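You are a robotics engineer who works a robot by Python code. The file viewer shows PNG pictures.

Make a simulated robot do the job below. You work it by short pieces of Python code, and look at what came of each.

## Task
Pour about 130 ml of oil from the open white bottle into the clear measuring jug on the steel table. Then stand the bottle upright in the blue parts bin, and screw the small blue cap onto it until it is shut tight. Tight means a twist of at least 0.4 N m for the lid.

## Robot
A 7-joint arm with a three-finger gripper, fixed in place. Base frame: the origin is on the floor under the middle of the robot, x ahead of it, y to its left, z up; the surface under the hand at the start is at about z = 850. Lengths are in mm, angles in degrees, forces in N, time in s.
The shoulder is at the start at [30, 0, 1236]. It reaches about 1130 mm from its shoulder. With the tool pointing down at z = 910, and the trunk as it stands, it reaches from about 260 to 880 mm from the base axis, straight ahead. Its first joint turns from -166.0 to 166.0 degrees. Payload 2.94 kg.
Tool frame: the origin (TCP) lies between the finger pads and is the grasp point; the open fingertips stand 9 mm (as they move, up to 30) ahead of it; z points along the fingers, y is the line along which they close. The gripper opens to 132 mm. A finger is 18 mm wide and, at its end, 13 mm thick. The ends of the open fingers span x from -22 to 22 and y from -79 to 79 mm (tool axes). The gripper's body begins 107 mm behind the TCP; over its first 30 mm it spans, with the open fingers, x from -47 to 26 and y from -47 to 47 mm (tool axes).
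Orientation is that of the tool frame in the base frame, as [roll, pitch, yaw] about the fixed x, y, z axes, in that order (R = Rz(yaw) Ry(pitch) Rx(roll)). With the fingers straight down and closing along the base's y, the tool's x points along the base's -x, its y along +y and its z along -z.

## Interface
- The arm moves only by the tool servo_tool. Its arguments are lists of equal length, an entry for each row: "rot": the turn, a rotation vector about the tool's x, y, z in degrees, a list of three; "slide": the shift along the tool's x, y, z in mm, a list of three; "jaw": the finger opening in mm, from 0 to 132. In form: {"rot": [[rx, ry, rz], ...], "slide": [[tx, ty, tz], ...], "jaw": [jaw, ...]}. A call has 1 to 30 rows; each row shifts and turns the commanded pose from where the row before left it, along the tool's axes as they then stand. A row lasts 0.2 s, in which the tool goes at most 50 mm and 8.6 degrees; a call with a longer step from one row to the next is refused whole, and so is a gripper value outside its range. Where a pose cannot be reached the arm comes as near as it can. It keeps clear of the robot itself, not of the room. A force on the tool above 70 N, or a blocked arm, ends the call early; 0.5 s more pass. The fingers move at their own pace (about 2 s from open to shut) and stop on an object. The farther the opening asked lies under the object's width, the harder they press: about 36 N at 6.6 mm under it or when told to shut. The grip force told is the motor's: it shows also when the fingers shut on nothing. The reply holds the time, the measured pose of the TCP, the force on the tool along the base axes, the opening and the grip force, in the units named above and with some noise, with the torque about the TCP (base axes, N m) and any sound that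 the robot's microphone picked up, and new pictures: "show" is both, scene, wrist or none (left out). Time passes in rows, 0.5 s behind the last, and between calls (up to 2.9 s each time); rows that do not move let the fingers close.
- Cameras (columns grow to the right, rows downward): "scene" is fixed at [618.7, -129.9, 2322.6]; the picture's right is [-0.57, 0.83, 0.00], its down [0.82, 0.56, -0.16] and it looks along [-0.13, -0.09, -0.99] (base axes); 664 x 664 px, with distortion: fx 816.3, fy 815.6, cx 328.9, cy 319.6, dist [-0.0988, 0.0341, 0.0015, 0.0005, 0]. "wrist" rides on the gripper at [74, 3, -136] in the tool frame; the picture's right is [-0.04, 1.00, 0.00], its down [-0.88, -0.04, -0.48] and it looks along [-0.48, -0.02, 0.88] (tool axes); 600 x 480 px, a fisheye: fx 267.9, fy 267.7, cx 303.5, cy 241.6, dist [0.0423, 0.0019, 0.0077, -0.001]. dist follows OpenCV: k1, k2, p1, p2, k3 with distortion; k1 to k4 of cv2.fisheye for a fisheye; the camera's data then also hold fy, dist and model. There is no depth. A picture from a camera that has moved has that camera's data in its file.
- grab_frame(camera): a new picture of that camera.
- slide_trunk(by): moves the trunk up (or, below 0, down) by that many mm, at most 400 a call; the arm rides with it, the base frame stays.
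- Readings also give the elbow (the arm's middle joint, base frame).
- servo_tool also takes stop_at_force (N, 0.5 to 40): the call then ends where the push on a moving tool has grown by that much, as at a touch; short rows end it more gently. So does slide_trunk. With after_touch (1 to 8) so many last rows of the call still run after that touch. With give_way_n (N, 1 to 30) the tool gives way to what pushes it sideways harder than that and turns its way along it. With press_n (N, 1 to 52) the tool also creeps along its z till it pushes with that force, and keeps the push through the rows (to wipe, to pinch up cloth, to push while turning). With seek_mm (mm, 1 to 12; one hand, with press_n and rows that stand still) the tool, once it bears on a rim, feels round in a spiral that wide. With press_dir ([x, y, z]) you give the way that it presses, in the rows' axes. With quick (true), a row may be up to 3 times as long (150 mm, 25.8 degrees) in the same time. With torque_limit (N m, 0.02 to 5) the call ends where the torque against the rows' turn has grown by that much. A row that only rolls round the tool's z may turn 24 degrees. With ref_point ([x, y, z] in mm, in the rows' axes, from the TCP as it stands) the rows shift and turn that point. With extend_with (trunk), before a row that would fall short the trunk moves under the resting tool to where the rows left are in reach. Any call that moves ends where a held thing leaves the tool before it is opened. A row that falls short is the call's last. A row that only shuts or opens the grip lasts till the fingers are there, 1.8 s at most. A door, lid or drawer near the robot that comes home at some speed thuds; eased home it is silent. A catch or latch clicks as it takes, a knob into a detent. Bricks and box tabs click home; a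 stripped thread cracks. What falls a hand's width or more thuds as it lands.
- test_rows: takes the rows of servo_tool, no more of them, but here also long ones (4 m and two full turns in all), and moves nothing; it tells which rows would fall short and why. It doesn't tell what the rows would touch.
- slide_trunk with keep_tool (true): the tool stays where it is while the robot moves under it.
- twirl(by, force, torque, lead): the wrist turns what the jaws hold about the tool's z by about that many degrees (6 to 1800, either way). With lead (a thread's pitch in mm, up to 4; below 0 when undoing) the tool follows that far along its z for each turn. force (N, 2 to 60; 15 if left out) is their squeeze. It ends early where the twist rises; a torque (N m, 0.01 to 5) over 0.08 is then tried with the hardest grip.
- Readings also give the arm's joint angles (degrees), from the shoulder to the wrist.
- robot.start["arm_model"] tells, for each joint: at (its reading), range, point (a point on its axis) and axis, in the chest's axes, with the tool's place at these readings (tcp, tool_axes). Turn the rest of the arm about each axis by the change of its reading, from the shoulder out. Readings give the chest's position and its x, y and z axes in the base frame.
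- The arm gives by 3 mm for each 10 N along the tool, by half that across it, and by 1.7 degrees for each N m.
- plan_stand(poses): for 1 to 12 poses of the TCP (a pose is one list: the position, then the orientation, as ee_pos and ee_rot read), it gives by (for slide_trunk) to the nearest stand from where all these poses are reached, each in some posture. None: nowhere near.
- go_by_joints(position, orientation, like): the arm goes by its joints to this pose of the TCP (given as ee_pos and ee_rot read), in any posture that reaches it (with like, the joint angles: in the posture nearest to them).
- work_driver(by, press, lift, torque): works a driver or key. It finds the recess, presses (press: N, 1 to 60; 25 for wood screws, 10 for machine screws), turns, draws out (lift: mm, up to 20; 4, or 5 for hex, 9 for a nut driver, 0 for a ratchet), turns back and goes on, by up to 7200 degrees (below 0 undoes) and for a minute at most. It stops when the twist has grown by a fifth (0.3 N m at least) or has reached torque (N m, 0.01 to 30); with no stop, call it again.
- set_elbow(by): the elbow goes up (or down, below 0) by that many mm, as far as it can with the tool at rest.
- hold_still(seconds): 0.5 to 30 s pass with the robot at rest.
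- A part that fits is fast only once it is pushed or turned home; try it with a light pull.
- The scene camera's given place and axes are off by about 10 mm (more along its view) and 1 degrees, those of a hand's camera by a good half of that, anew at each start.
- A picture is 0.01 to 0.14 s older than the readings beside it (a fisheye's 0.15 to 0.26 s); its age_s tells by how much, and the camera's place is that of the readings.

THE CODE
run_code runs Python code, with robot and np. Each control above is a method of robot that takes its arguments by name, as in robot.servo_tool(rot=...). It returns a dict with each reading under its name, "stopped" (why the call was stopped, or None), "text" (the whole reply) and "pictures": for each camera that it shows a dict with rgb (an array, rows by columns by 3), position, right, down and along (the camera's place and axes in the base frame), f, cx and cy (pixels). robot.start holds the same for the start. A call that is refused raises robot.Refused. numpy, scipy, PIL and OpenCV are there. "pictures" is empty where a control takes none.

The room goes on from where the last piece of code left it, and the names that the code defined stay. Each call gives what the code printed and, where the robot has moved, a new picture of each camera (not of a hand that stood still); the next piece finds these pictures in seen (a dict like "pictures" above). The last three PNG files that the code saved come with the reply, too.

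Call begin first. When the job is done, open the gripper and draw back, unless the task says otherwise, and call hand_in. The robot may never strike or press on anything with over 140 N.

Request:
begin()

```text
The code runs in /workdir/runs/start0.
clock: 0.0
ee_pos: [484.8, -334.6, 1228.4]
ee_rot: [179.8, -0.1, -180.0]
wrist_force: [-0.5, 0.3, 0.0]
torque: [0.01, 0.01, 0.01]
grip_width: 132.1
gripper_force: 0.1
joint angles: [36.5, 10.4, 13.8, 91.9, 0.1, 63.8, -36.5]
elbow: [167.9, -101.8, 1644.0]
trunk travel left (down, up): [-300.0, 240.0]
chest position: [4.2, -0.9, 1235.5]
chest axes: [[1.0, 0.0, -0.0036], [0.0, 1.0, 0.0014], [0.0036, -0.0014, 1.0]]
at 0 s; pictures: scene, wrist
```

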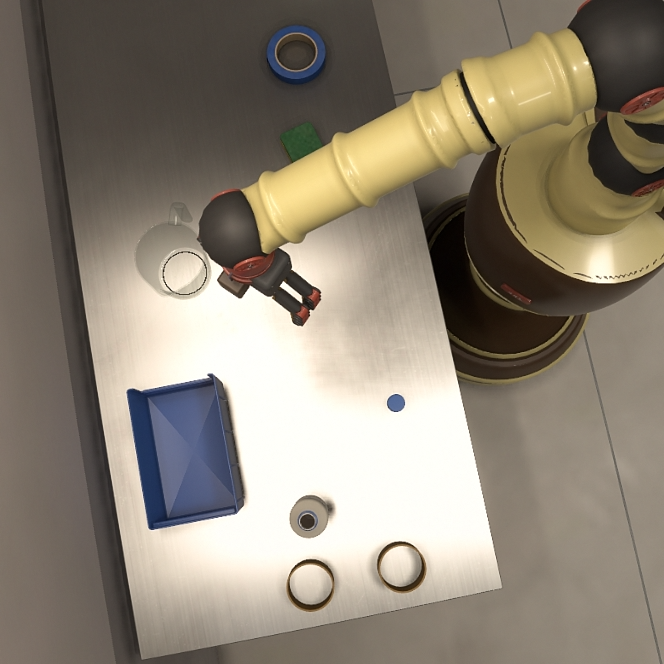

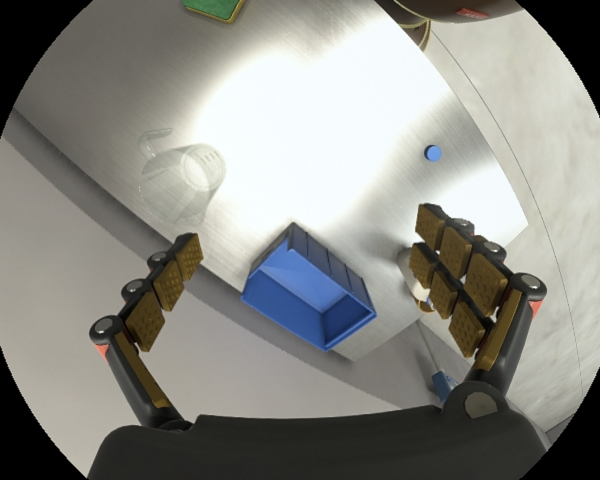

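```python
import cv2, json
from PIL import Image
s=robot.start
for k,v in s.items():
    if k=='pictures':
        for c,p in v.items():
            print(c,{a:(b if a!='rgb' else b.shape) for a,b in p.items()})
    else: print(k,v)
im=s['pictures']['scene']['rgb']
def crop(im,x0,y0,x1,y1,sc,name):
    Image.fromarray(im[y0:y1,x0:x1]).resize((int((x1-x0)*sc),int((y1-y0)*sc)),Image.BICUBIC).save(name)
crop(im,100,170,260,330,5,'a.png')
crop(im,110,360,450,630,3,'b.png')
```

```text
stopped None
text clock: 0.0
ee_pos: [484.8, -334.6, 1228.4]
ee_rot: [179.8, -0.1, -180.0]
wrist_force: [-0.5, 0.3, 0.0]
torque: [0.01, 0.01, 0.01]
grip_width: 132.1
gripper_force: 0.1
joint angles: [36.5, 10.4, 13.8, 91.9, 0.1, 63.8, -36.5]
elbow: [167.9, -101.8, 1644.0]
trunk travel left (down, up): [-300.0, 240.0]
chest position: [4.2, -0.9, 1235.5]
chest axes: [[1.0, 0.0, -0.0036], [0.0, 1.0, 0.0014], [0.0036, -0.0014, 1.0]]
clock 0.0
ee_pos [484.8, -334.6, 1228.4]
ee_rot [179.8, -0.1, -180.0]
wrist_force [-0.5, 0.3, 0.0]
torque [0.01, 0.01, 0.01]
grip_width 132.1
gripper_force 0.1
joint angles [36.5, 10.4, 13.8, 91.9, 0.1, 63.8, -36.5]
elbow [167.9, -101.8, 1644.0]
trunk travel left (down, up) [-300.0, 240.0]
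chest position [4.2, -0.9, 1235.5]
chest axes [[1.0, 0.0, -0.0036], [0.0, 1.0, 0.0014], [0.0036, -0.0014, 1.0]]
scene {'position': array([ 618.7, -129.9, 2322.6]), 'right': array([-0.5651,  0.8251,  0.    ]), 'down': array([ 0.8151,  0.5582, -0.1551]), 'along': array([-0.128 , -0.0877, -0.9879]), 'f': 816.3, 'cx': 328.9, 'cy': 319.6, 'fy': 815.6, 'dist': array([-0.0988,  0.0341,  0.0015,  0.0005,  0.    ]), 'model': 'radial', 'age_s': 0.022, 'rgb': (664, 664, 3)}
wrist {'position': array([ 410.6, -331.9, 1364.7]), 'right': array([4.420e-02, 9.991e-01, 7.000e-04]), 'down': array([ 0.8796, -0.0391,  0.474 ]), 'along': array([ 0.4736, -0.0203, -0.8806]), 'f': 267.9, 'cx': 303.5, 'cy': 241.6, 'fy': 267.7, 'dist': array([ 0.0423,  0.0019,  0.0077, -0.001 ]), 'model': 'fisheye', 'age_s': 0.236, 'rgb': (480, 600, 3)}
arm_model {'at': [36.5, 10.44, 13.82, 91.85, 0.07, 63.75, -36.53], 'range': [[-164.0, 164.0], [-84.0, 118.0], [-26.0, 95.0], [2.0, 147.0], [-164.0, 164.0], [-115.0, 115.0], [-172.0, 172.0]], 'point': [[26.2, 1.4, -176.8], [25.5, 1.7, 1.2], [57.3, -22.1, 221.2], [161.0, -99.1, 408.4], [271.1, -180.5, 388.1], [474.2, -330.6, 265.5], [474.6, -330.7, 195.5]], 'axis': [[0.0036, -0.0014, -1.0], [0.5948, 0.8039, 0.0011], [0.5948, 0.8039, 0.0011], [0.5948, 0.8039, 0.0011], [0.7234, -0.5346, -0.4369], [0.5952, 0.8035, 0.0022], [0.0061, -0.0018, -1.0]], 'slides': [False, False, False, False, False, False, False], 'tcp': [475.8, -331.1, -2.5], 'tool_axes': [[-1.0, -0.0001, -0.0061], [-0.0001, 1.0, -0.0018], [0.0061, -0.0018, -1.0]]}
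at 0 s; pictures: a.png, b.png
```

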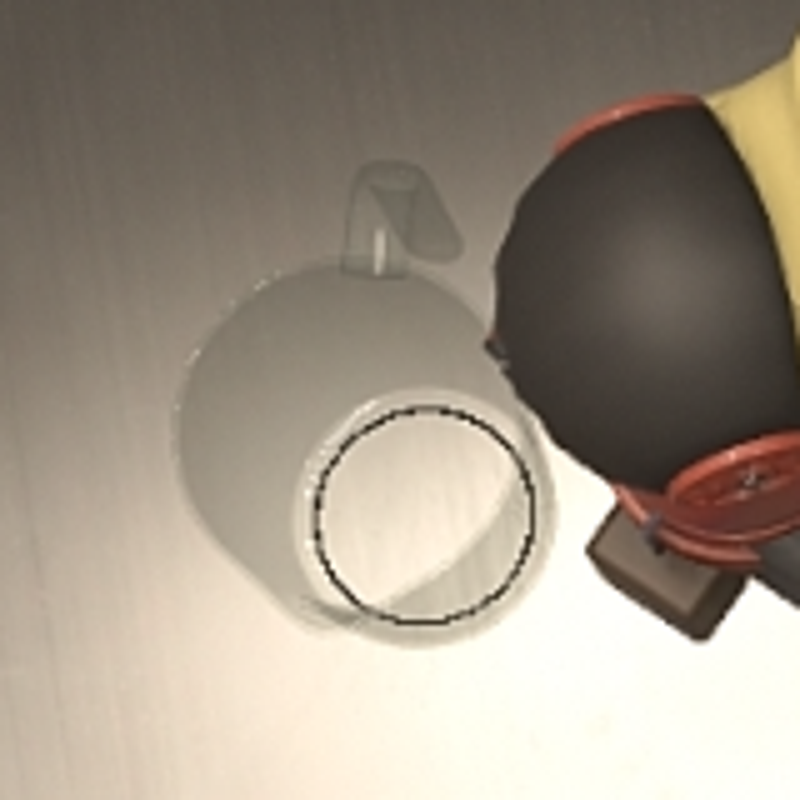

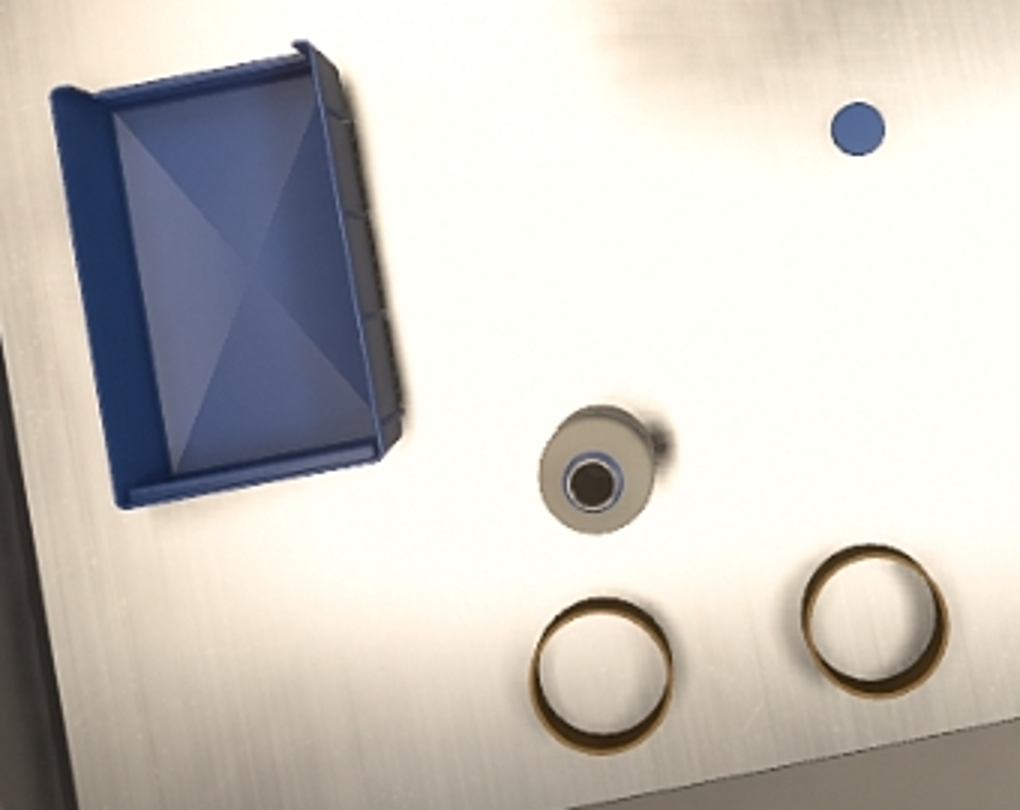

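```python
from scipy.spatial.transform import Rotation as Rot
np.set_printoptions(precision=2,suppress=True)
def K(p): return np.array([[p['f'],0,p['cx']],[0,p['fy'],p['cy']],[0,0,1.]])
def Rc(p): return np.array([p['right'],p['down'],p['along']],float).T
def ray(p,u,v):
    pt=np.array([[[u,v]]],float)
    if p['model']=='fisheye':
        x=(u-p['cx'])/p['f']; y=(v-p['cy'])/p['fy']; td=np.hypot(x,y); t=td; k=p['dist']
        for i in range(20): t=td/(1+k[0]*t**2+k[1]*t**4+k[2]*t**6+k[3]*t**8)
        d=np.array([np.sin(t)*x/max(td,1e-9),np.sin(t)*y/max(td,1e-9),np.cos(t)])
    else:
        n=cv2.undistortPoints(pt,K(p),np.array(p['dist']))[0,0]; d=np.array([n[0],n[1],1.])
    d=Rc(p)@d
    return d/np.linalg.norm(d)
def onz(p,u,v,z):
    d=ray(p,u,v); o=np.array(p['position']); return o+d*(z-o[2])/d[2]
def proj(p,X):
    X=np.atleast_2d(np.array(X,float)); c=(X-p['position'])@Rc(p)
    if p['model']=='fisheye':
        r=np.hypot(c[:,0],c[:,1]); t=np.arctan2(r,c[:,2]);k=p['dist']
        td=t*(1+k[0]*t**2+k[1]*t**4+k[2]*t**6+k[3]*t**8)
        return np.c_[p['cx']+p['f']*td*c[:,0]/np.maximum(r,1e-9),p['cy']+p['fy']*td*c[:,1]/np.maximum(r,1e-9)]
    return cv2.projectPoints(c,np.zeros(3),np.zeros(3),K(p),np.array(p['dist']))[0][:,0]
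def tri(obs):
    A=np.zeros((3,3));b=np.zeros(3)
    for p,u,v in obs:
        d=ray(p,u,v);M=np.eye(3)-np.outer(d,d);A+=M;b+=M@p['position']
    X=np.linalg.solve(A,b)
    return X,[np.linalg.norm(np.cross(X-p['position'],ray(p,u,v))) for p,u,v in obs]
S0=s['pictures']['scene'];W0=s['pictures']['wrist']
for n,(u,v,z) in dict(cap=(396,403,865),jugb=(185,273,853),jugt=(170,256,980),bot=(307,521,1020),botb=(312,511,850),bin1=(148,397,855),bin2=(168,517,855),bin3=(243,498,850),bin4=(224,385,850),r1=(311,585,870),r2=(402,566,870),t1=(501,588,850),t2=(141,658,850),t3=(372,0,850),t4=(42,0,850),sp=(300,140,870),tape=(296,55,880)).items():
    print(n,onz(S0,u,v,z))
print(tri([(S0,396,403),(W0,433,152)]))
print(tri([(S0,185,273),(W0,203,167)]))
crop(W0['rgb'],110,100,260,240,6,'a.png')
crop(W0['rgb'],220,130,480,380,4,'b.png')
```

```text
cap [486.46 -75.67 865.  ]
jugb [ 506.43 -528.83  853.  ]
jugt [ 506.72 -532.89  980.  ]
bot [ 732.33  -93.68 1020.  ]
botb [727.8  -91.54 850.  ]
bin1 [ 729.46 -449.54  855.  ]
bin2 [ 881.03 -295.3   855.  ]
bin3 [ 778.56 -205.29  850.  ]
bin4 [ 633.79 -349.43  850.  ]
r1 [831.44 -21.88 870.  ]
r2 [715.88  90.14 870.  ]
t1 [651.25 259.1  850.  ]
t2 [1107.53 -193.44  850.  ]
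t3 [-149.59 -552.82  850.  ]
t4 [  216.85 -1102.69   850.  ]
sp [ 179.32 -496.65  870.  ]
tape [  45.09 -598.97  880.  ]
(array([488.82, -76.99, 861.28]), [np.float64(3.0550671394431133), np.float64(3.0550671394431816)])
(array([ 506.16, -527.85,  867.48]), [np.float64(3.14622484153433), np.float64(3.1462248415340808)])
at 0 s; pictures: a.png, b.png
```

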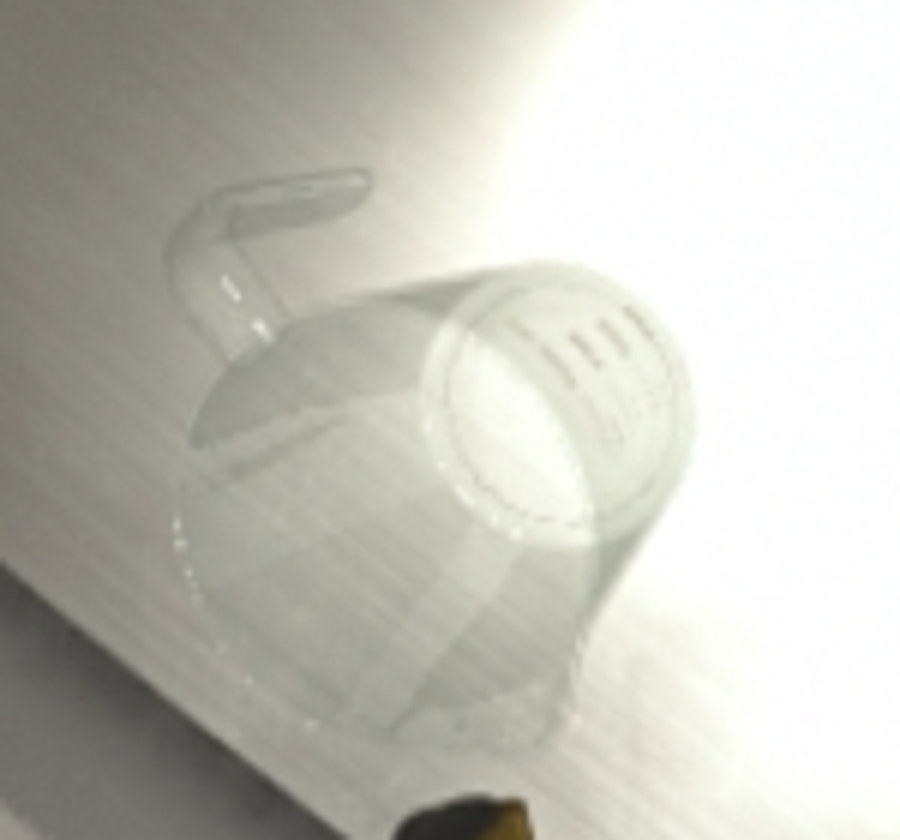

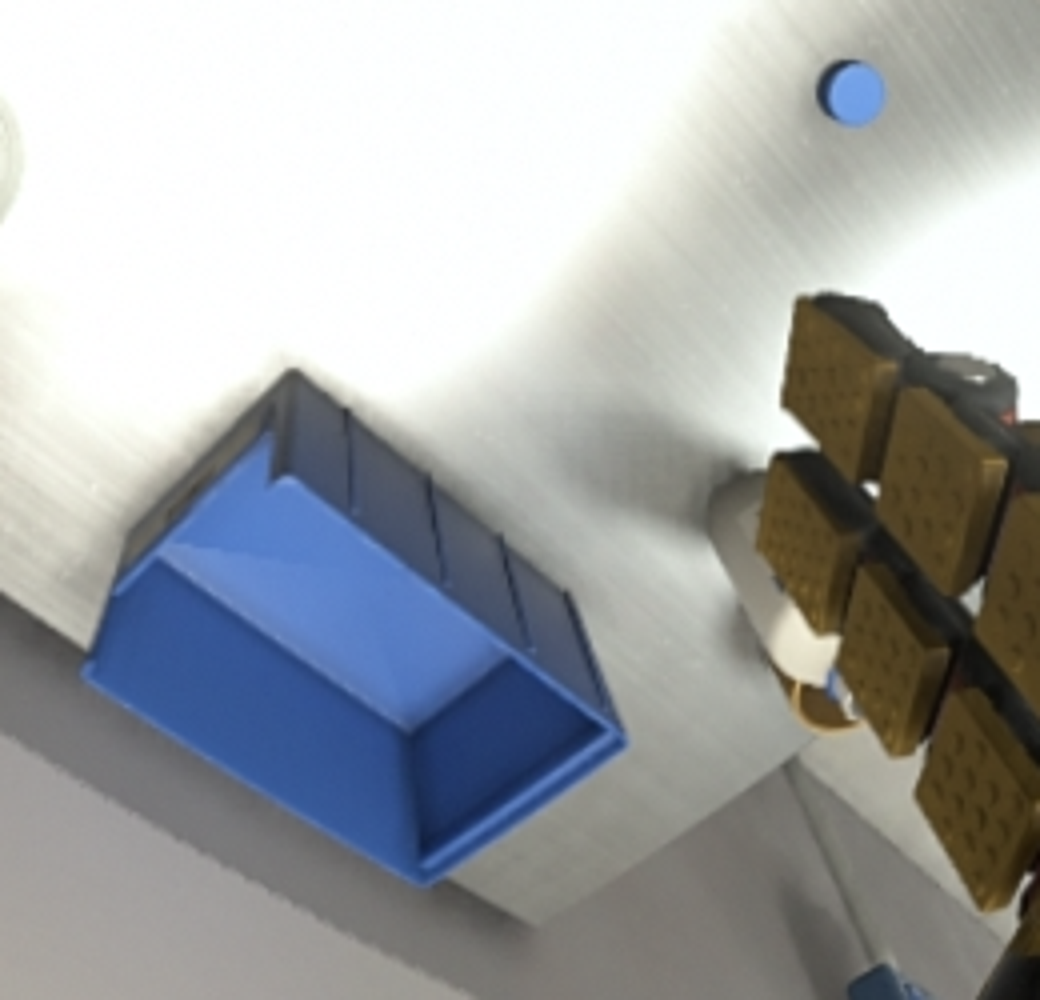

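```python
st={'r':robot.start,'jaw':132.}
def pose(r=None):
    r=r or st['r']; return np.array(r['ee_pos'],float),Rot.from_euler('xyz',r['ee_rot'],degrees=True).as_matrix()
def eul(R): return Rot.from_matrix(R).as_euler('xyz',degrees=True)
def Rz(a): return Rot.from_euler('z',a,degrees=True).as_matrix()
def Rax(ax,a): return Rot.from_rotvec(np.array(ax,float)/np.linalg.norm(ax)*a,degrees=True).as_matrix()
RD=np.array([[-1,0,0],[0,1,0],[0,0,-1.]])
def Rtool(az,el):
    # el = 90 fingers down, 0 = level; pointing to azimuth az ; camera on the near/under side
    return Rz(az)@Rax([0,1,0],-(90-el))@RD
def rows_for(poses,P0=None,R0=None):
    if P0 is None: P0,R0=pose()
    rot=[];sl=[]
    for P,R in poses:
        sl.append((R0.T@(P-P0)).tolist()); rot.append(Rot.from_matrix(R0.T@R).as_rotvec(degrees=True).tolist()); P0,R0=P,R
    return rot,sl
def interp(P0,R0,P,R,step=35,astep=6,n=None):
    rv=Rot.from_matrix(R0.T@R).as_rotvec(degrees=True)
    n=n or int(max(1,np.ceil(np.linalg.norm(P-P0)/step),np.ceil(np.linalg.norm(rv)/astep)))
    return [(P0+(P-P0)*t,R0@Rot.from_rotvec(rv*t,degrees=True).as_matrix()) for t in np.arange(1,n+1)/n]
def rep(r):
    print('t',r['clock'],'pos',r['ee_pos'],'rot',r['ee_rot'],'F',r['wrist_force'],'T',r['torque'],'w',r['grip_width'],'gf',r['gripper_force'],'stop',r['stopped'],'q',r['joint angles'])
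    ex=[l for l in r['text'].split('\n') if not any(l.startswith(k) for k in ['clock','ee_','wrist_force','torque:','grip_w','gripper_f','joint a','elbow','trunk tr','chest'])]
    if ex: print('   ',ex)
def servo(rot,sl,jaw=None,quiet=False,**kw):
    if jaw is None: jaw=st['jaw']
    if np.isscalar(jaw): jaw=[float(jaw)]*len(rot)
    r=robot.servo_tool(rot=rot,slide=sl,jaw=jaw,**kw); st['r']=r; st['jaw']=jaw[-1]
    if not quiet: rep(r)
    return r
def path(poses,jaw=None,quiet=False,**kw):
    rot,sl=rows_for(poses)
    for i in range(0,len(rot),30):
        r=servo(rot[i:i+30],sl[i:i+30],jaw,quiet,**kw)
        if r['stopped']: break
    return r
def move(P=None,R=None,jaw=None,step=35,astep=6,quiet=False,**kw):
    P0,R0=pose()
    P=P0 if P is None else np.array(P,float); R=R0 if R is None else R
    return path(interp(P0,R0,P,R,step,astep),jaw,quiet,**kw)
def test(poses):
    rot,sl=rows_for(poses)
    r=robot.test_rows(rot=rot,slide=sl,jaw=[st['jaw']]*len(rot)); print(r['text']); return r
def grab(c='wrist'):
    r=robot.grab_frame(camera=c); return r['pictures'][c]
def hold(t=1,quiet=False):
    r=robot.hold_still(seconds=t); st['r']=r
    if not quiet: rep(r)
    return r
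print(Rtool(0,90),Rtool(0,0))
move([600,-90,1200],Rtool(0,90))
hold(0.5)
W1=grab(); S1=grab('scene')
```

```text
[[-1.  0.  0.]
 [ 0.  1.  0.]
 [ 0.  0. -1.]] [[-0.  0.  1.]
 [ 0.  1.  0.]
 [-1.  0. -0.]]
t 2.9 pos [599.6, -90.5, 1199.3] rot [-179.9, 0.1, 179.9] F [0.4, 0.1, 0.1] T [-0.03, -0.03, 0.0] w 132.1 gf 0.0 stop None q [9.1, 12.2, 15.6, 90.9, 0.0, 61.0, -9.1]
    ["joints allow a turn about the tool's z of: [180.0, -160.0]"]
t 3.4 pos [600.6, -90.1, 1199.3] rot [-179.9, 0.1, 179.9] F [-0.5, 0.2, -0.4] T [0.0, 0.02, 0.0] w 132.1 gf 0.0 stop None q [9.2, 12.3, 15.5, 90.8, 0.0, 61.2, -9.1]
    ['mean force: [0.2, 0.07, 0.03]']
at 3 s; pictures: scene, wrist
```

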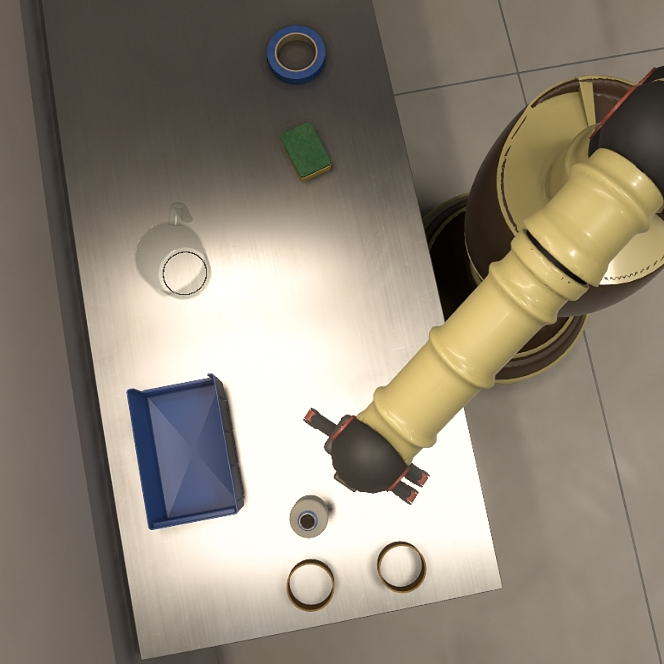

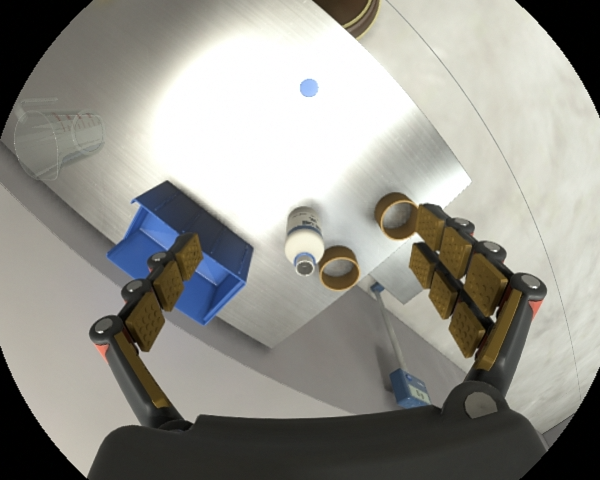

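```python
crop(W1['rgb'],260,190,380,310,7,'a.png')
print(tri([(S1,307,521),(W1,304.5,267.5)]))
print(tri([(S1,396,403),(W1,309,87.5),(W0,433,152)]))
print(tri([(W1,309,87.5),(W0,433,152)]))
move([560,-90,1040],Rtool(0,90))
hold(0.5)
W2=grab()
crop(W2['rgb'],230,200,380,420,4,'b.png')
```

```text
(array([ 731.04,  -94.93, 1033.79]), [np.float64(0.8722901290053121), np.float64(0.8722901290052797)])
(array([490.02, -77.07, 860.45]), [np.float64(4.256969009154244), np.float64(2.421263375170442), np.float64(1.886522951246607)])
(array([492.05, -77.51, 858.93]), [np.float64(0.24733999871130777), np.float64(0.24733999871132634)])
t 4.9 pos [556.0, -89.0, 1038.5] rot [-179.9, 0.1, -180.0] F [-0.2, 0.4, -0.2] T [-0.04, 0.0, -0.05] w 132.1 gf 0.0 stop None q [9.6, 14.1, 25.8, 99.8, 0.0, 40.1, -9.5]
    ["joints allow a turn about the tool's z of: [180.0, -160.0]"]
t 5.4 pos [556.2, -88.8, 1038.4] rot [-179.9, 0.1, -180.0] F [0.3, 0.5, 0.1] T [-0.03, 0.02, -0.01] w 132.1 gf 0.2 stop None q [9.6, 14.1, 25.8, 99.8, 0.0, 40.1, -9.5]
    ['mean force: [-0.02, -0.24, -0.15]']
at 5 s; pictures: scene, wrist, a.png, b.png
```

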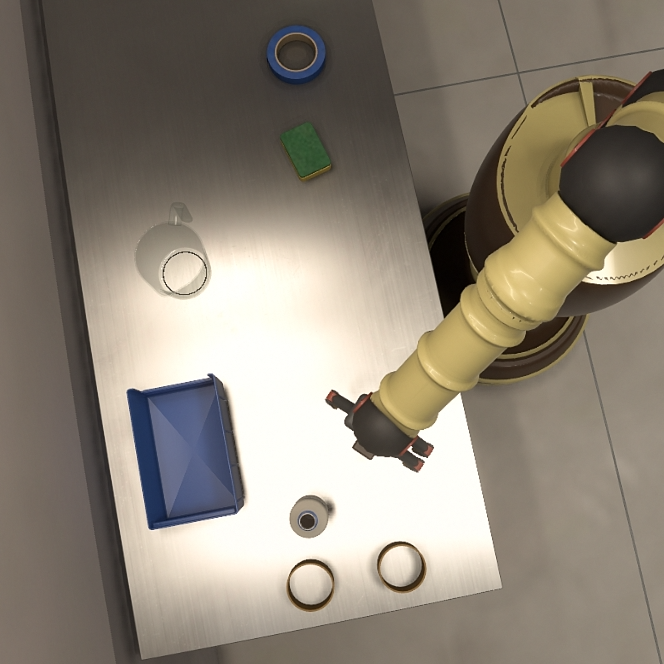

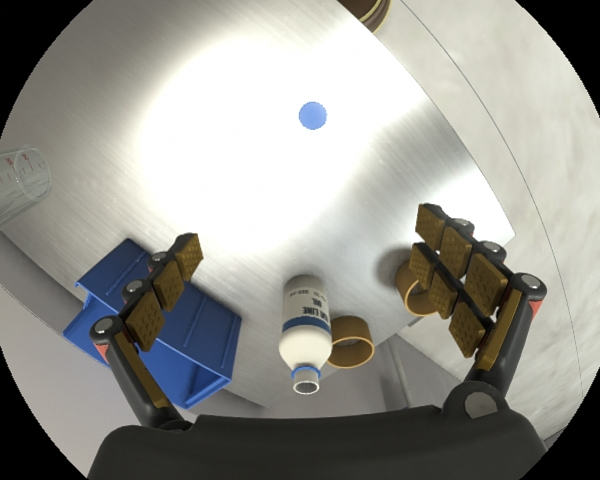

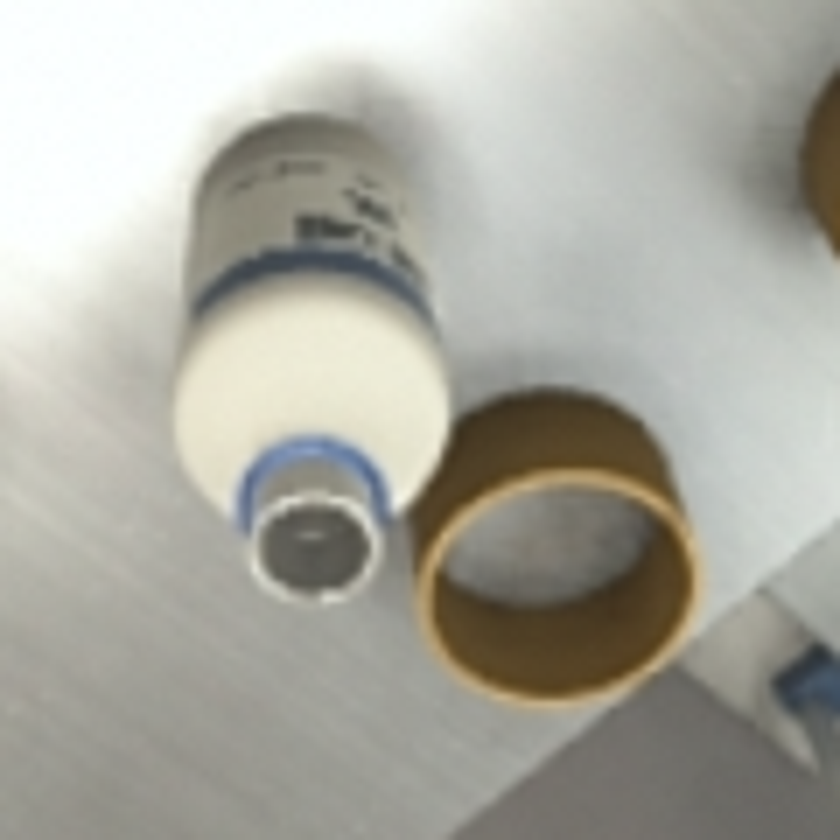

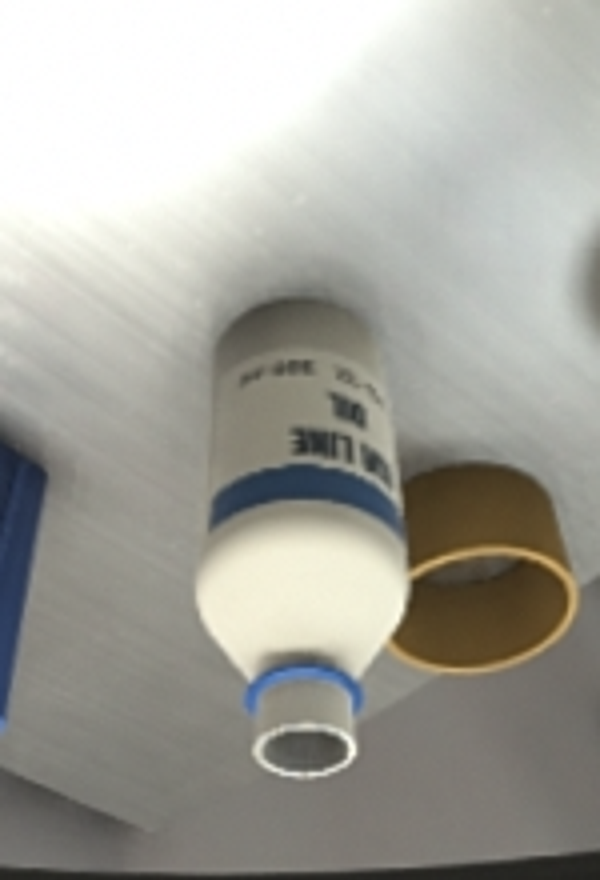

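```python
views=[]
def snap():
    r=hold(0.5,quiet=True); rr=robot.grab_frame(camera='wrist'); p=rr['pictures']['wrist']
    p['ee']=pose(rr) if 'ee_pos' in rr else pose(r)
    views.append(p); return p
snap()
print(robot.grab_frame(camera='wrist').keys())
for P,az,el in [([520,-90,960],0,90),([490,-78,960],60,90),([490,-78,1000],120,90),([490,-78,960],-60,90),([490,-78,1000],-120,90)]:
    move(P,Rtool(az,el),quiet=True,astep=8) if abs(az)!=60 or az>0 else (move(P,Rtool(30,el),quiet=True,astep=8),move(P,Rtool(az,el),quiet=True,astep=8))
    rep(st['r']); snap()
Image.fromarray(np.vstack([np.hstack([v['rgb'] for v in views[:3]]),np.hstack([v['rgb'] for v in views[3:6]])])).save('a.png')
```

```text
dict_keys(['stopped', 'text', 'taken', 'pictures'])
t 7.0 pos [521.7, -92.5, 962.1] rot [-179.9, 0.1, 179.9] F [-0.2, -0.2, 1.0] T [0.0, -0.01, -0.01] w 132.1 gf 0.2 stop None q [10.8, 16.0, 31.3, 103.0, 0.0, 29.4, -10.7]
    ["joints allow a turn about the tool's z of: [180.0, -160.0]"]
t 9.6 pos [491.0, -75.9, 959.8] rot [179.7, 0.0, -119.8] F [-0.2, -0.1, 0.2] T [0.0, -0.01, 0.02] w 132.1 gf 0.1 stop None q [9.6, 12.8, 33.1, 107.1, 0.4, 27.0, -70.1]
    ["joints allow a turn about the tool's z of: [240.0, -100.0]"]
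t 12.1 pos [489.0, -75.6, 999.6] rot [179.8, 0.1, -59.7] F [-0.3, -0.2, 0.3] T [0.0, 0.02, -0.02] w 132.1 gf 0.0 stop None q [9.6, 9.0, 31.3, 108.3, 0.0, 31.4, -129.9]
    ["joints allow a turn about the tool's z of: [300.0, -40.0]"]
t 18.1 pos [489.6, -77.3, 961.4] rot [-179.9, 0.2, 120.3] F [0.4, 1.1, 0.1] T [0.0, -0.01, -0.02] w 132.1 gf 0.0 stop None q [9.6, 12.3, 34.5, 106.6, -0.3, 26.3, 50.4]
    ["joints allow a turn about the tool's z of: [120.0, -220.0]"]
t 20.7 pos [490.7, -78.7, 999.1] rot [179.8, -0.2, 59.5] F [-0.1, 0.1, -1.0] T [0.02, -0.01, -0.03] w 132.1 gf 0.1 stop None q [9.9, 8.9, 32.4, 107.7, 0.4, 30.7, 110.2]
    ["joints allow a turn about the tool's z of: [60.0, -280.0]"]
at 21 s; pictures: scene, wrist, a.png
```

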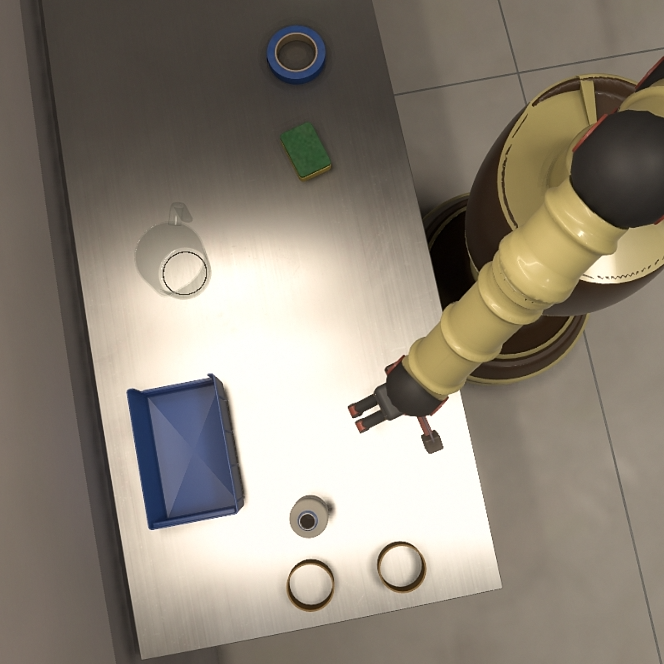

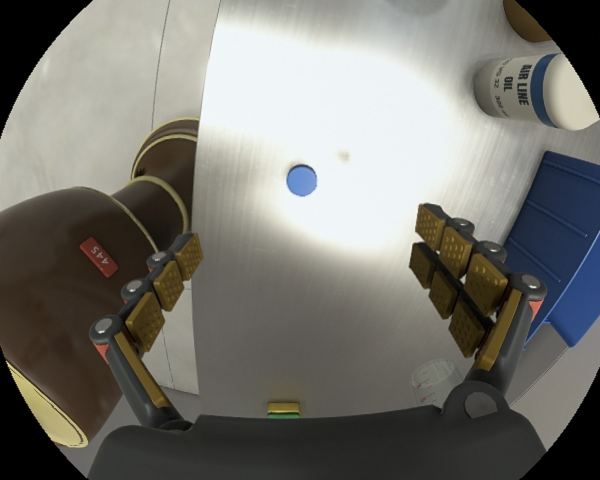

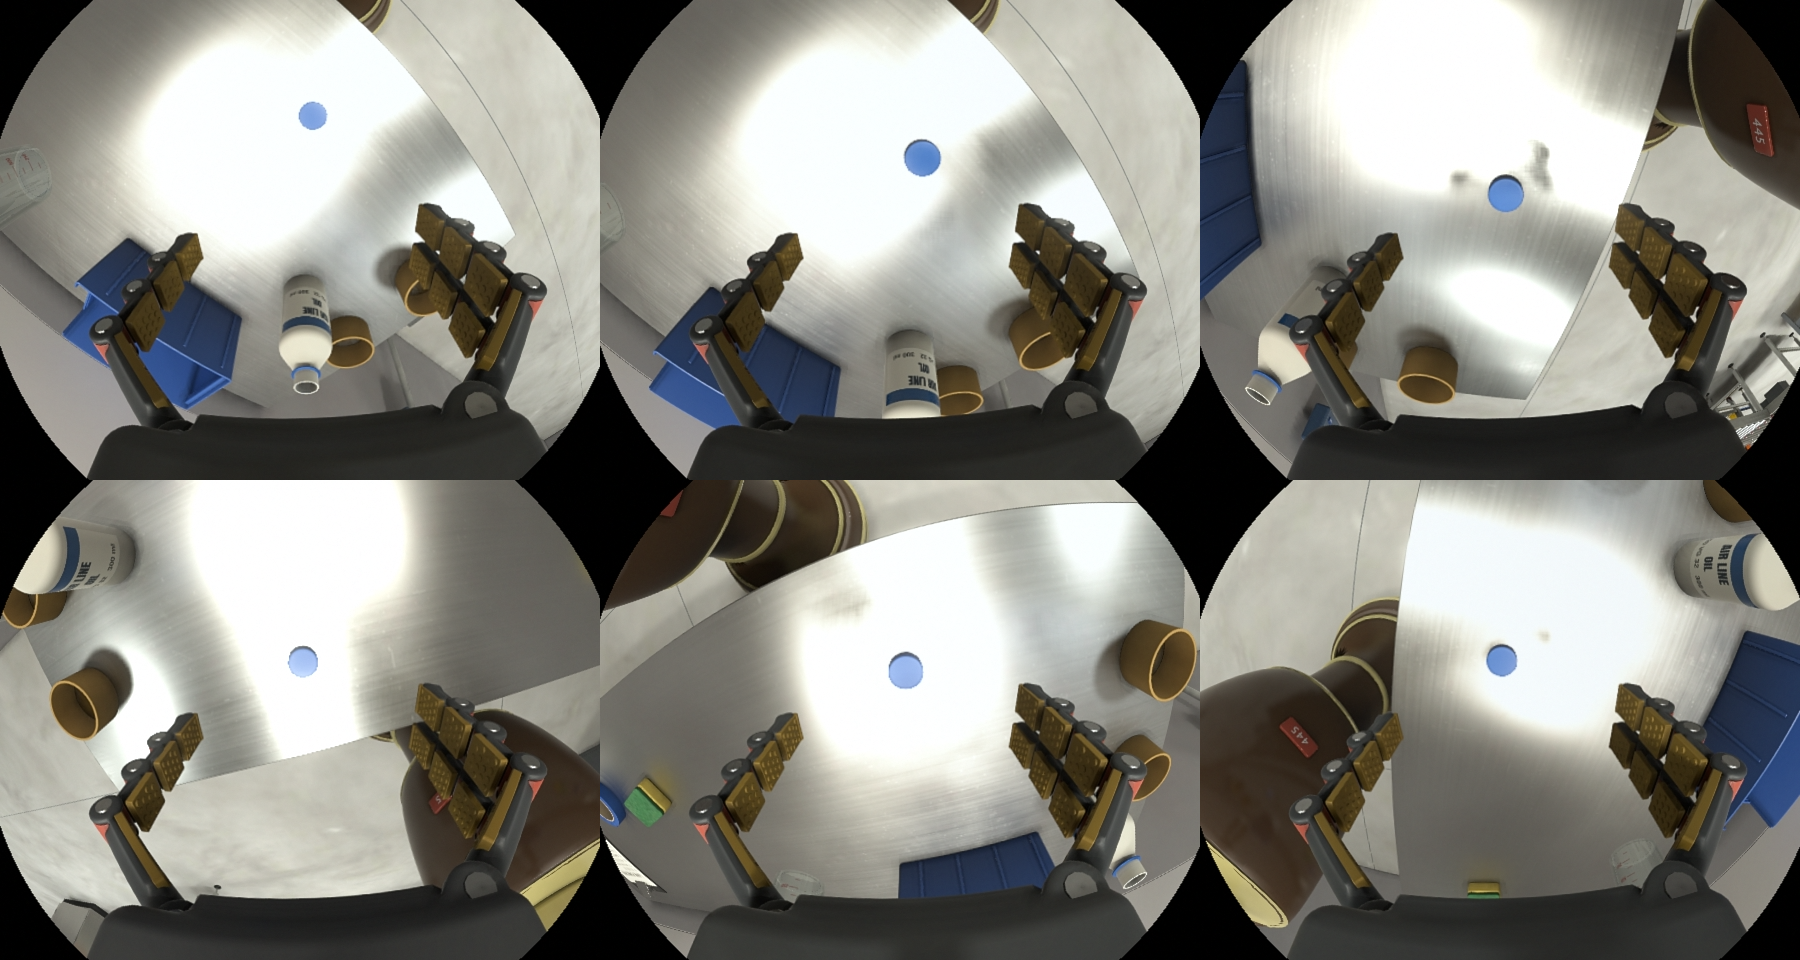

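```python
move([450,-330,1050],Rtool(-50,90),quiet=True,astep=8); snap()
move([420,-425,960],Rtool(-50,80)); J1=snap()
move([490,-510,1100],Rtool(-50,90),quiet=True) if False else None
move([420,-425,1080],Rtool(-50,90),quiet=True)
move([520,-545,1080],Rtool(-50,90)); J2=snap()
move([640,-420,1080],Rtool(-110,90)); J3=snap()
move([760,-330,1100],Rtool(-45,90)); B1=snap()
Image.fromarray(np.vstack([np.hstack([v['rgb'] for v in [J1,J2]]),np.hstack([v['rgb'] for v in [J3,B1]])])).save('a.png')
crop(J1['rgb'],200,180,420,420,5,'b.png')
```

```text
t 25.9 pos [419.7, -426.1, 960.6] rot [-180.0, 9.8, 130.3] F [0.5, -0.3, 0.2] T [0.01, -0.02, 0.01] w 132.1 gf 0.0 stop None q [47.3, 18.7, 33.3, 96.2, -1.1, 21.6, 3.5]
    ["joints allow a turn about the tool's z of: [170.0, -170.0]"]
t 29.1 pos [519.1, -544.5, 1080.7] rot [-179.9, 0.1, 129.7] F [-0.3, 0.5, 0.4] T [-0.07, -0.04, 0.04] w 132.1 gf 0.1 stop None q [48.2, 38.2, 15.5, 65.1, 0.1, 60.8, 2.0]
    ["joints allow a turn about the tool's z of: [170.0, -170.0]"]
t 32.6 pos [640.3, -417.4, 1080.5] rot [-179.7, -0.2, 70.1] F [0.0, 0.2, 0.4] T [-0.01, -0.02, 0.02] w 132.1 gf 0.1 stop None q [34.6, 39.4, 15.1, 63.4, 0.2, 62.0, 75.2]
    ["joints allow a turn about the tool's z of: [90.0, -240.0]"]
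t 35.9 pos [759.9, -329.3, 1100.0] rot [-179.5, 0.0, 135.3] F [-0.2, 1.1, 0.1] T [0.0, -0.03, -0.02] w 132.1 gf 0.0 stop None q [24.3, 50.7, 8.4, 48.6, -0.4, 71.9, 20.7]
    ["joints allow a turn about the tool's z of: [150.0, -190.0]"]
at 36 s; pictures: scene, wrist, a.png, b.png
```

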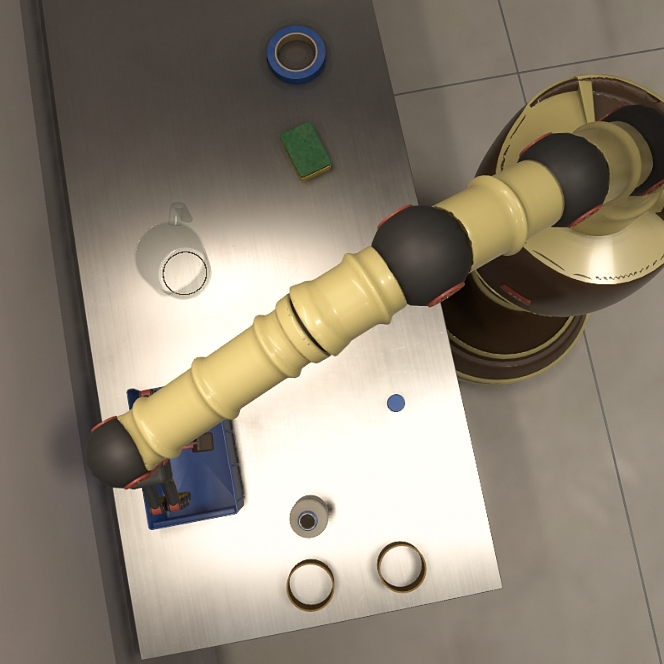

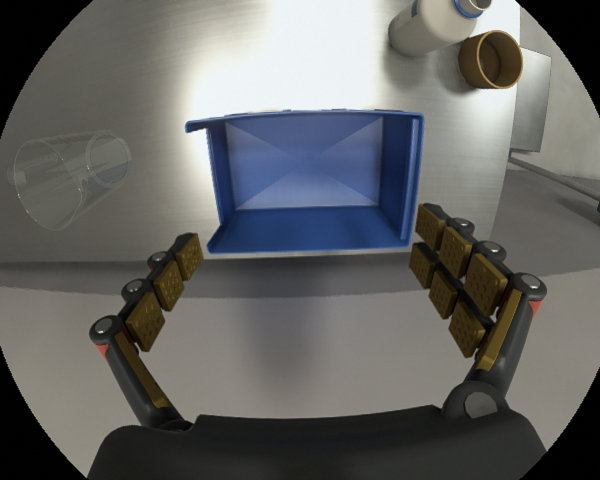

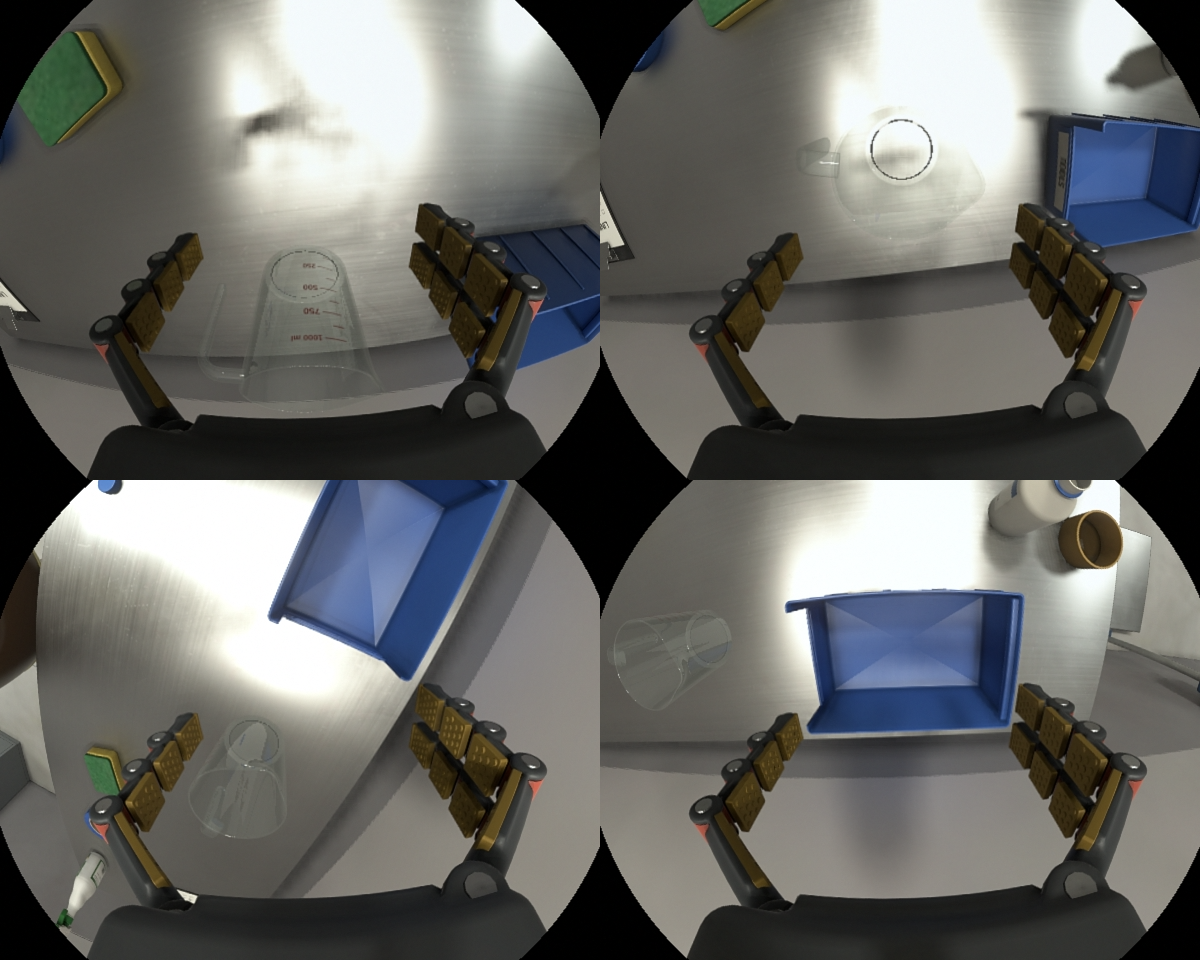

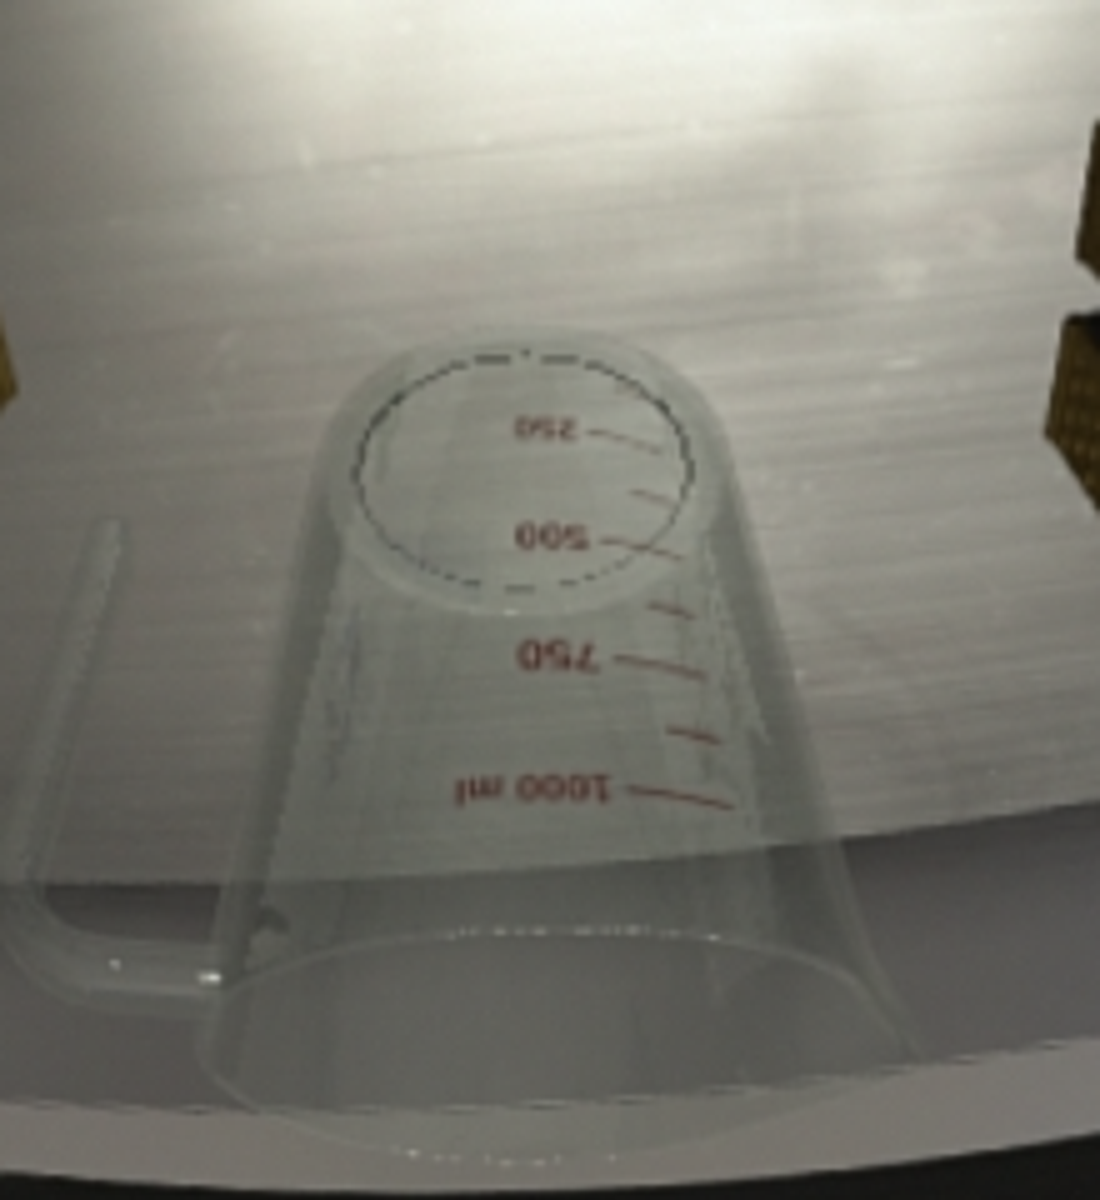

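```python
W0['ee']=pose(robot.start)
W1['ee']=(np.array([600.6, -90.1, 1199.3]),Rot.from_euler('xyz',[-179.9, 0.1, 179.9],degrees=True).as_matrix())
for v in [W0,W1]+views:
    P,R=v['ee']; print(R.T@(v['position']-P), Rot.from_matrix(R.T@Rc(v)).as_rotvec(degrees=True))
def tile(items,name,sz=400,cols=4):
    ims=[]
    for im,cx,cy,h in items:
        M=np.array([[2*h/sz,0,cx-h+0.5*2*h/sz],[0,2*h/sz,cy-h+0.5*2*h/sz]])
        t=cv2.warpAffine(im,M,(sz,sz),flags=cv2.INTER_CUBIC|cv2.WARP_INVERSE_MAP)
        cv2.drawMarker(t,(sz//2,sz//2),(255,0,0),cv2.MARKER_CROSS,12,1)
        ims.append(t)
    while len(ims)%cols: ims.append(np.zeros_like(ims[0]))
    Image.fromarray(np.vstack([np.hstack(ims[i:i+cols]) for i in range(0,len(ims),cols)])).save(name)
Xm=np.array([731,-95,1033.])
L=[W1,views[0],views[2],views[4],S1]
for v in L: print(proj(v,Xm))
Xj=np.array([508,-529,850.])
L2=[W0,views[6],J1,J2,J3,B1,S1]
tile([(v['rgb'],*proj(v,Xm)[0],25) for v in L],'a.png',400,3)
tile([(v['rgb'],*proj(v,Xj)[0],50) for v in L2],'b.png',400,4)
for v in L2: print(proj(v,Xj))
```

```text
[  74.44    3.18 -136.16] [-21.78 -23.01  90.41]
[  73.66    2.13 -138.73] [-21.81 -22.75  90.38]
[  73.56    3.26 -137.03] [-21.83 -22.89  90.52]
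[  74.56    3.06 -137.94] [-21.82 -22.7   90.38]
[  75.38    4.07 -136.08] [-21.87 -22.89  90.43]
[  75.12    2.97 -135.69] [-21.94 -22.87  90.25]
[  73.      3.81 -135.33] [-22.02 -22.94  90.34]
[  74.05    2.66 -137.01] [-22.06 -22.85  90.32]
[  72.77    2.62 -135.52] [-21.91 -22.83  90.4 ]
[  74.28    2.36 -135.77] [-21.88 -22.85  90.46]
[  72.88    1.2  -136.73] [-22.   -22.81  90.4 ]
[  72.76    1.83 -137.06] [-21.98 -22.87  90.39]
[  74.07    1.79 -136.65] [-21.83 -22.87  90.49]
[[305.09 267.19]]
[[305.41 392.05]]
[[ 52.77 402.32]]
[[537.83 411.36]]
[[306.53 520.49]]
[[207.06 166.4 ]]
[[256.35 287.54]]
[[307.95 271.65]]
[[305.36 145.64]]
[[255.87 256.81]]
[[112.59 157.39]]
[[184.67 273.93]]
at 36 s; pictures: a.png, b.png
```

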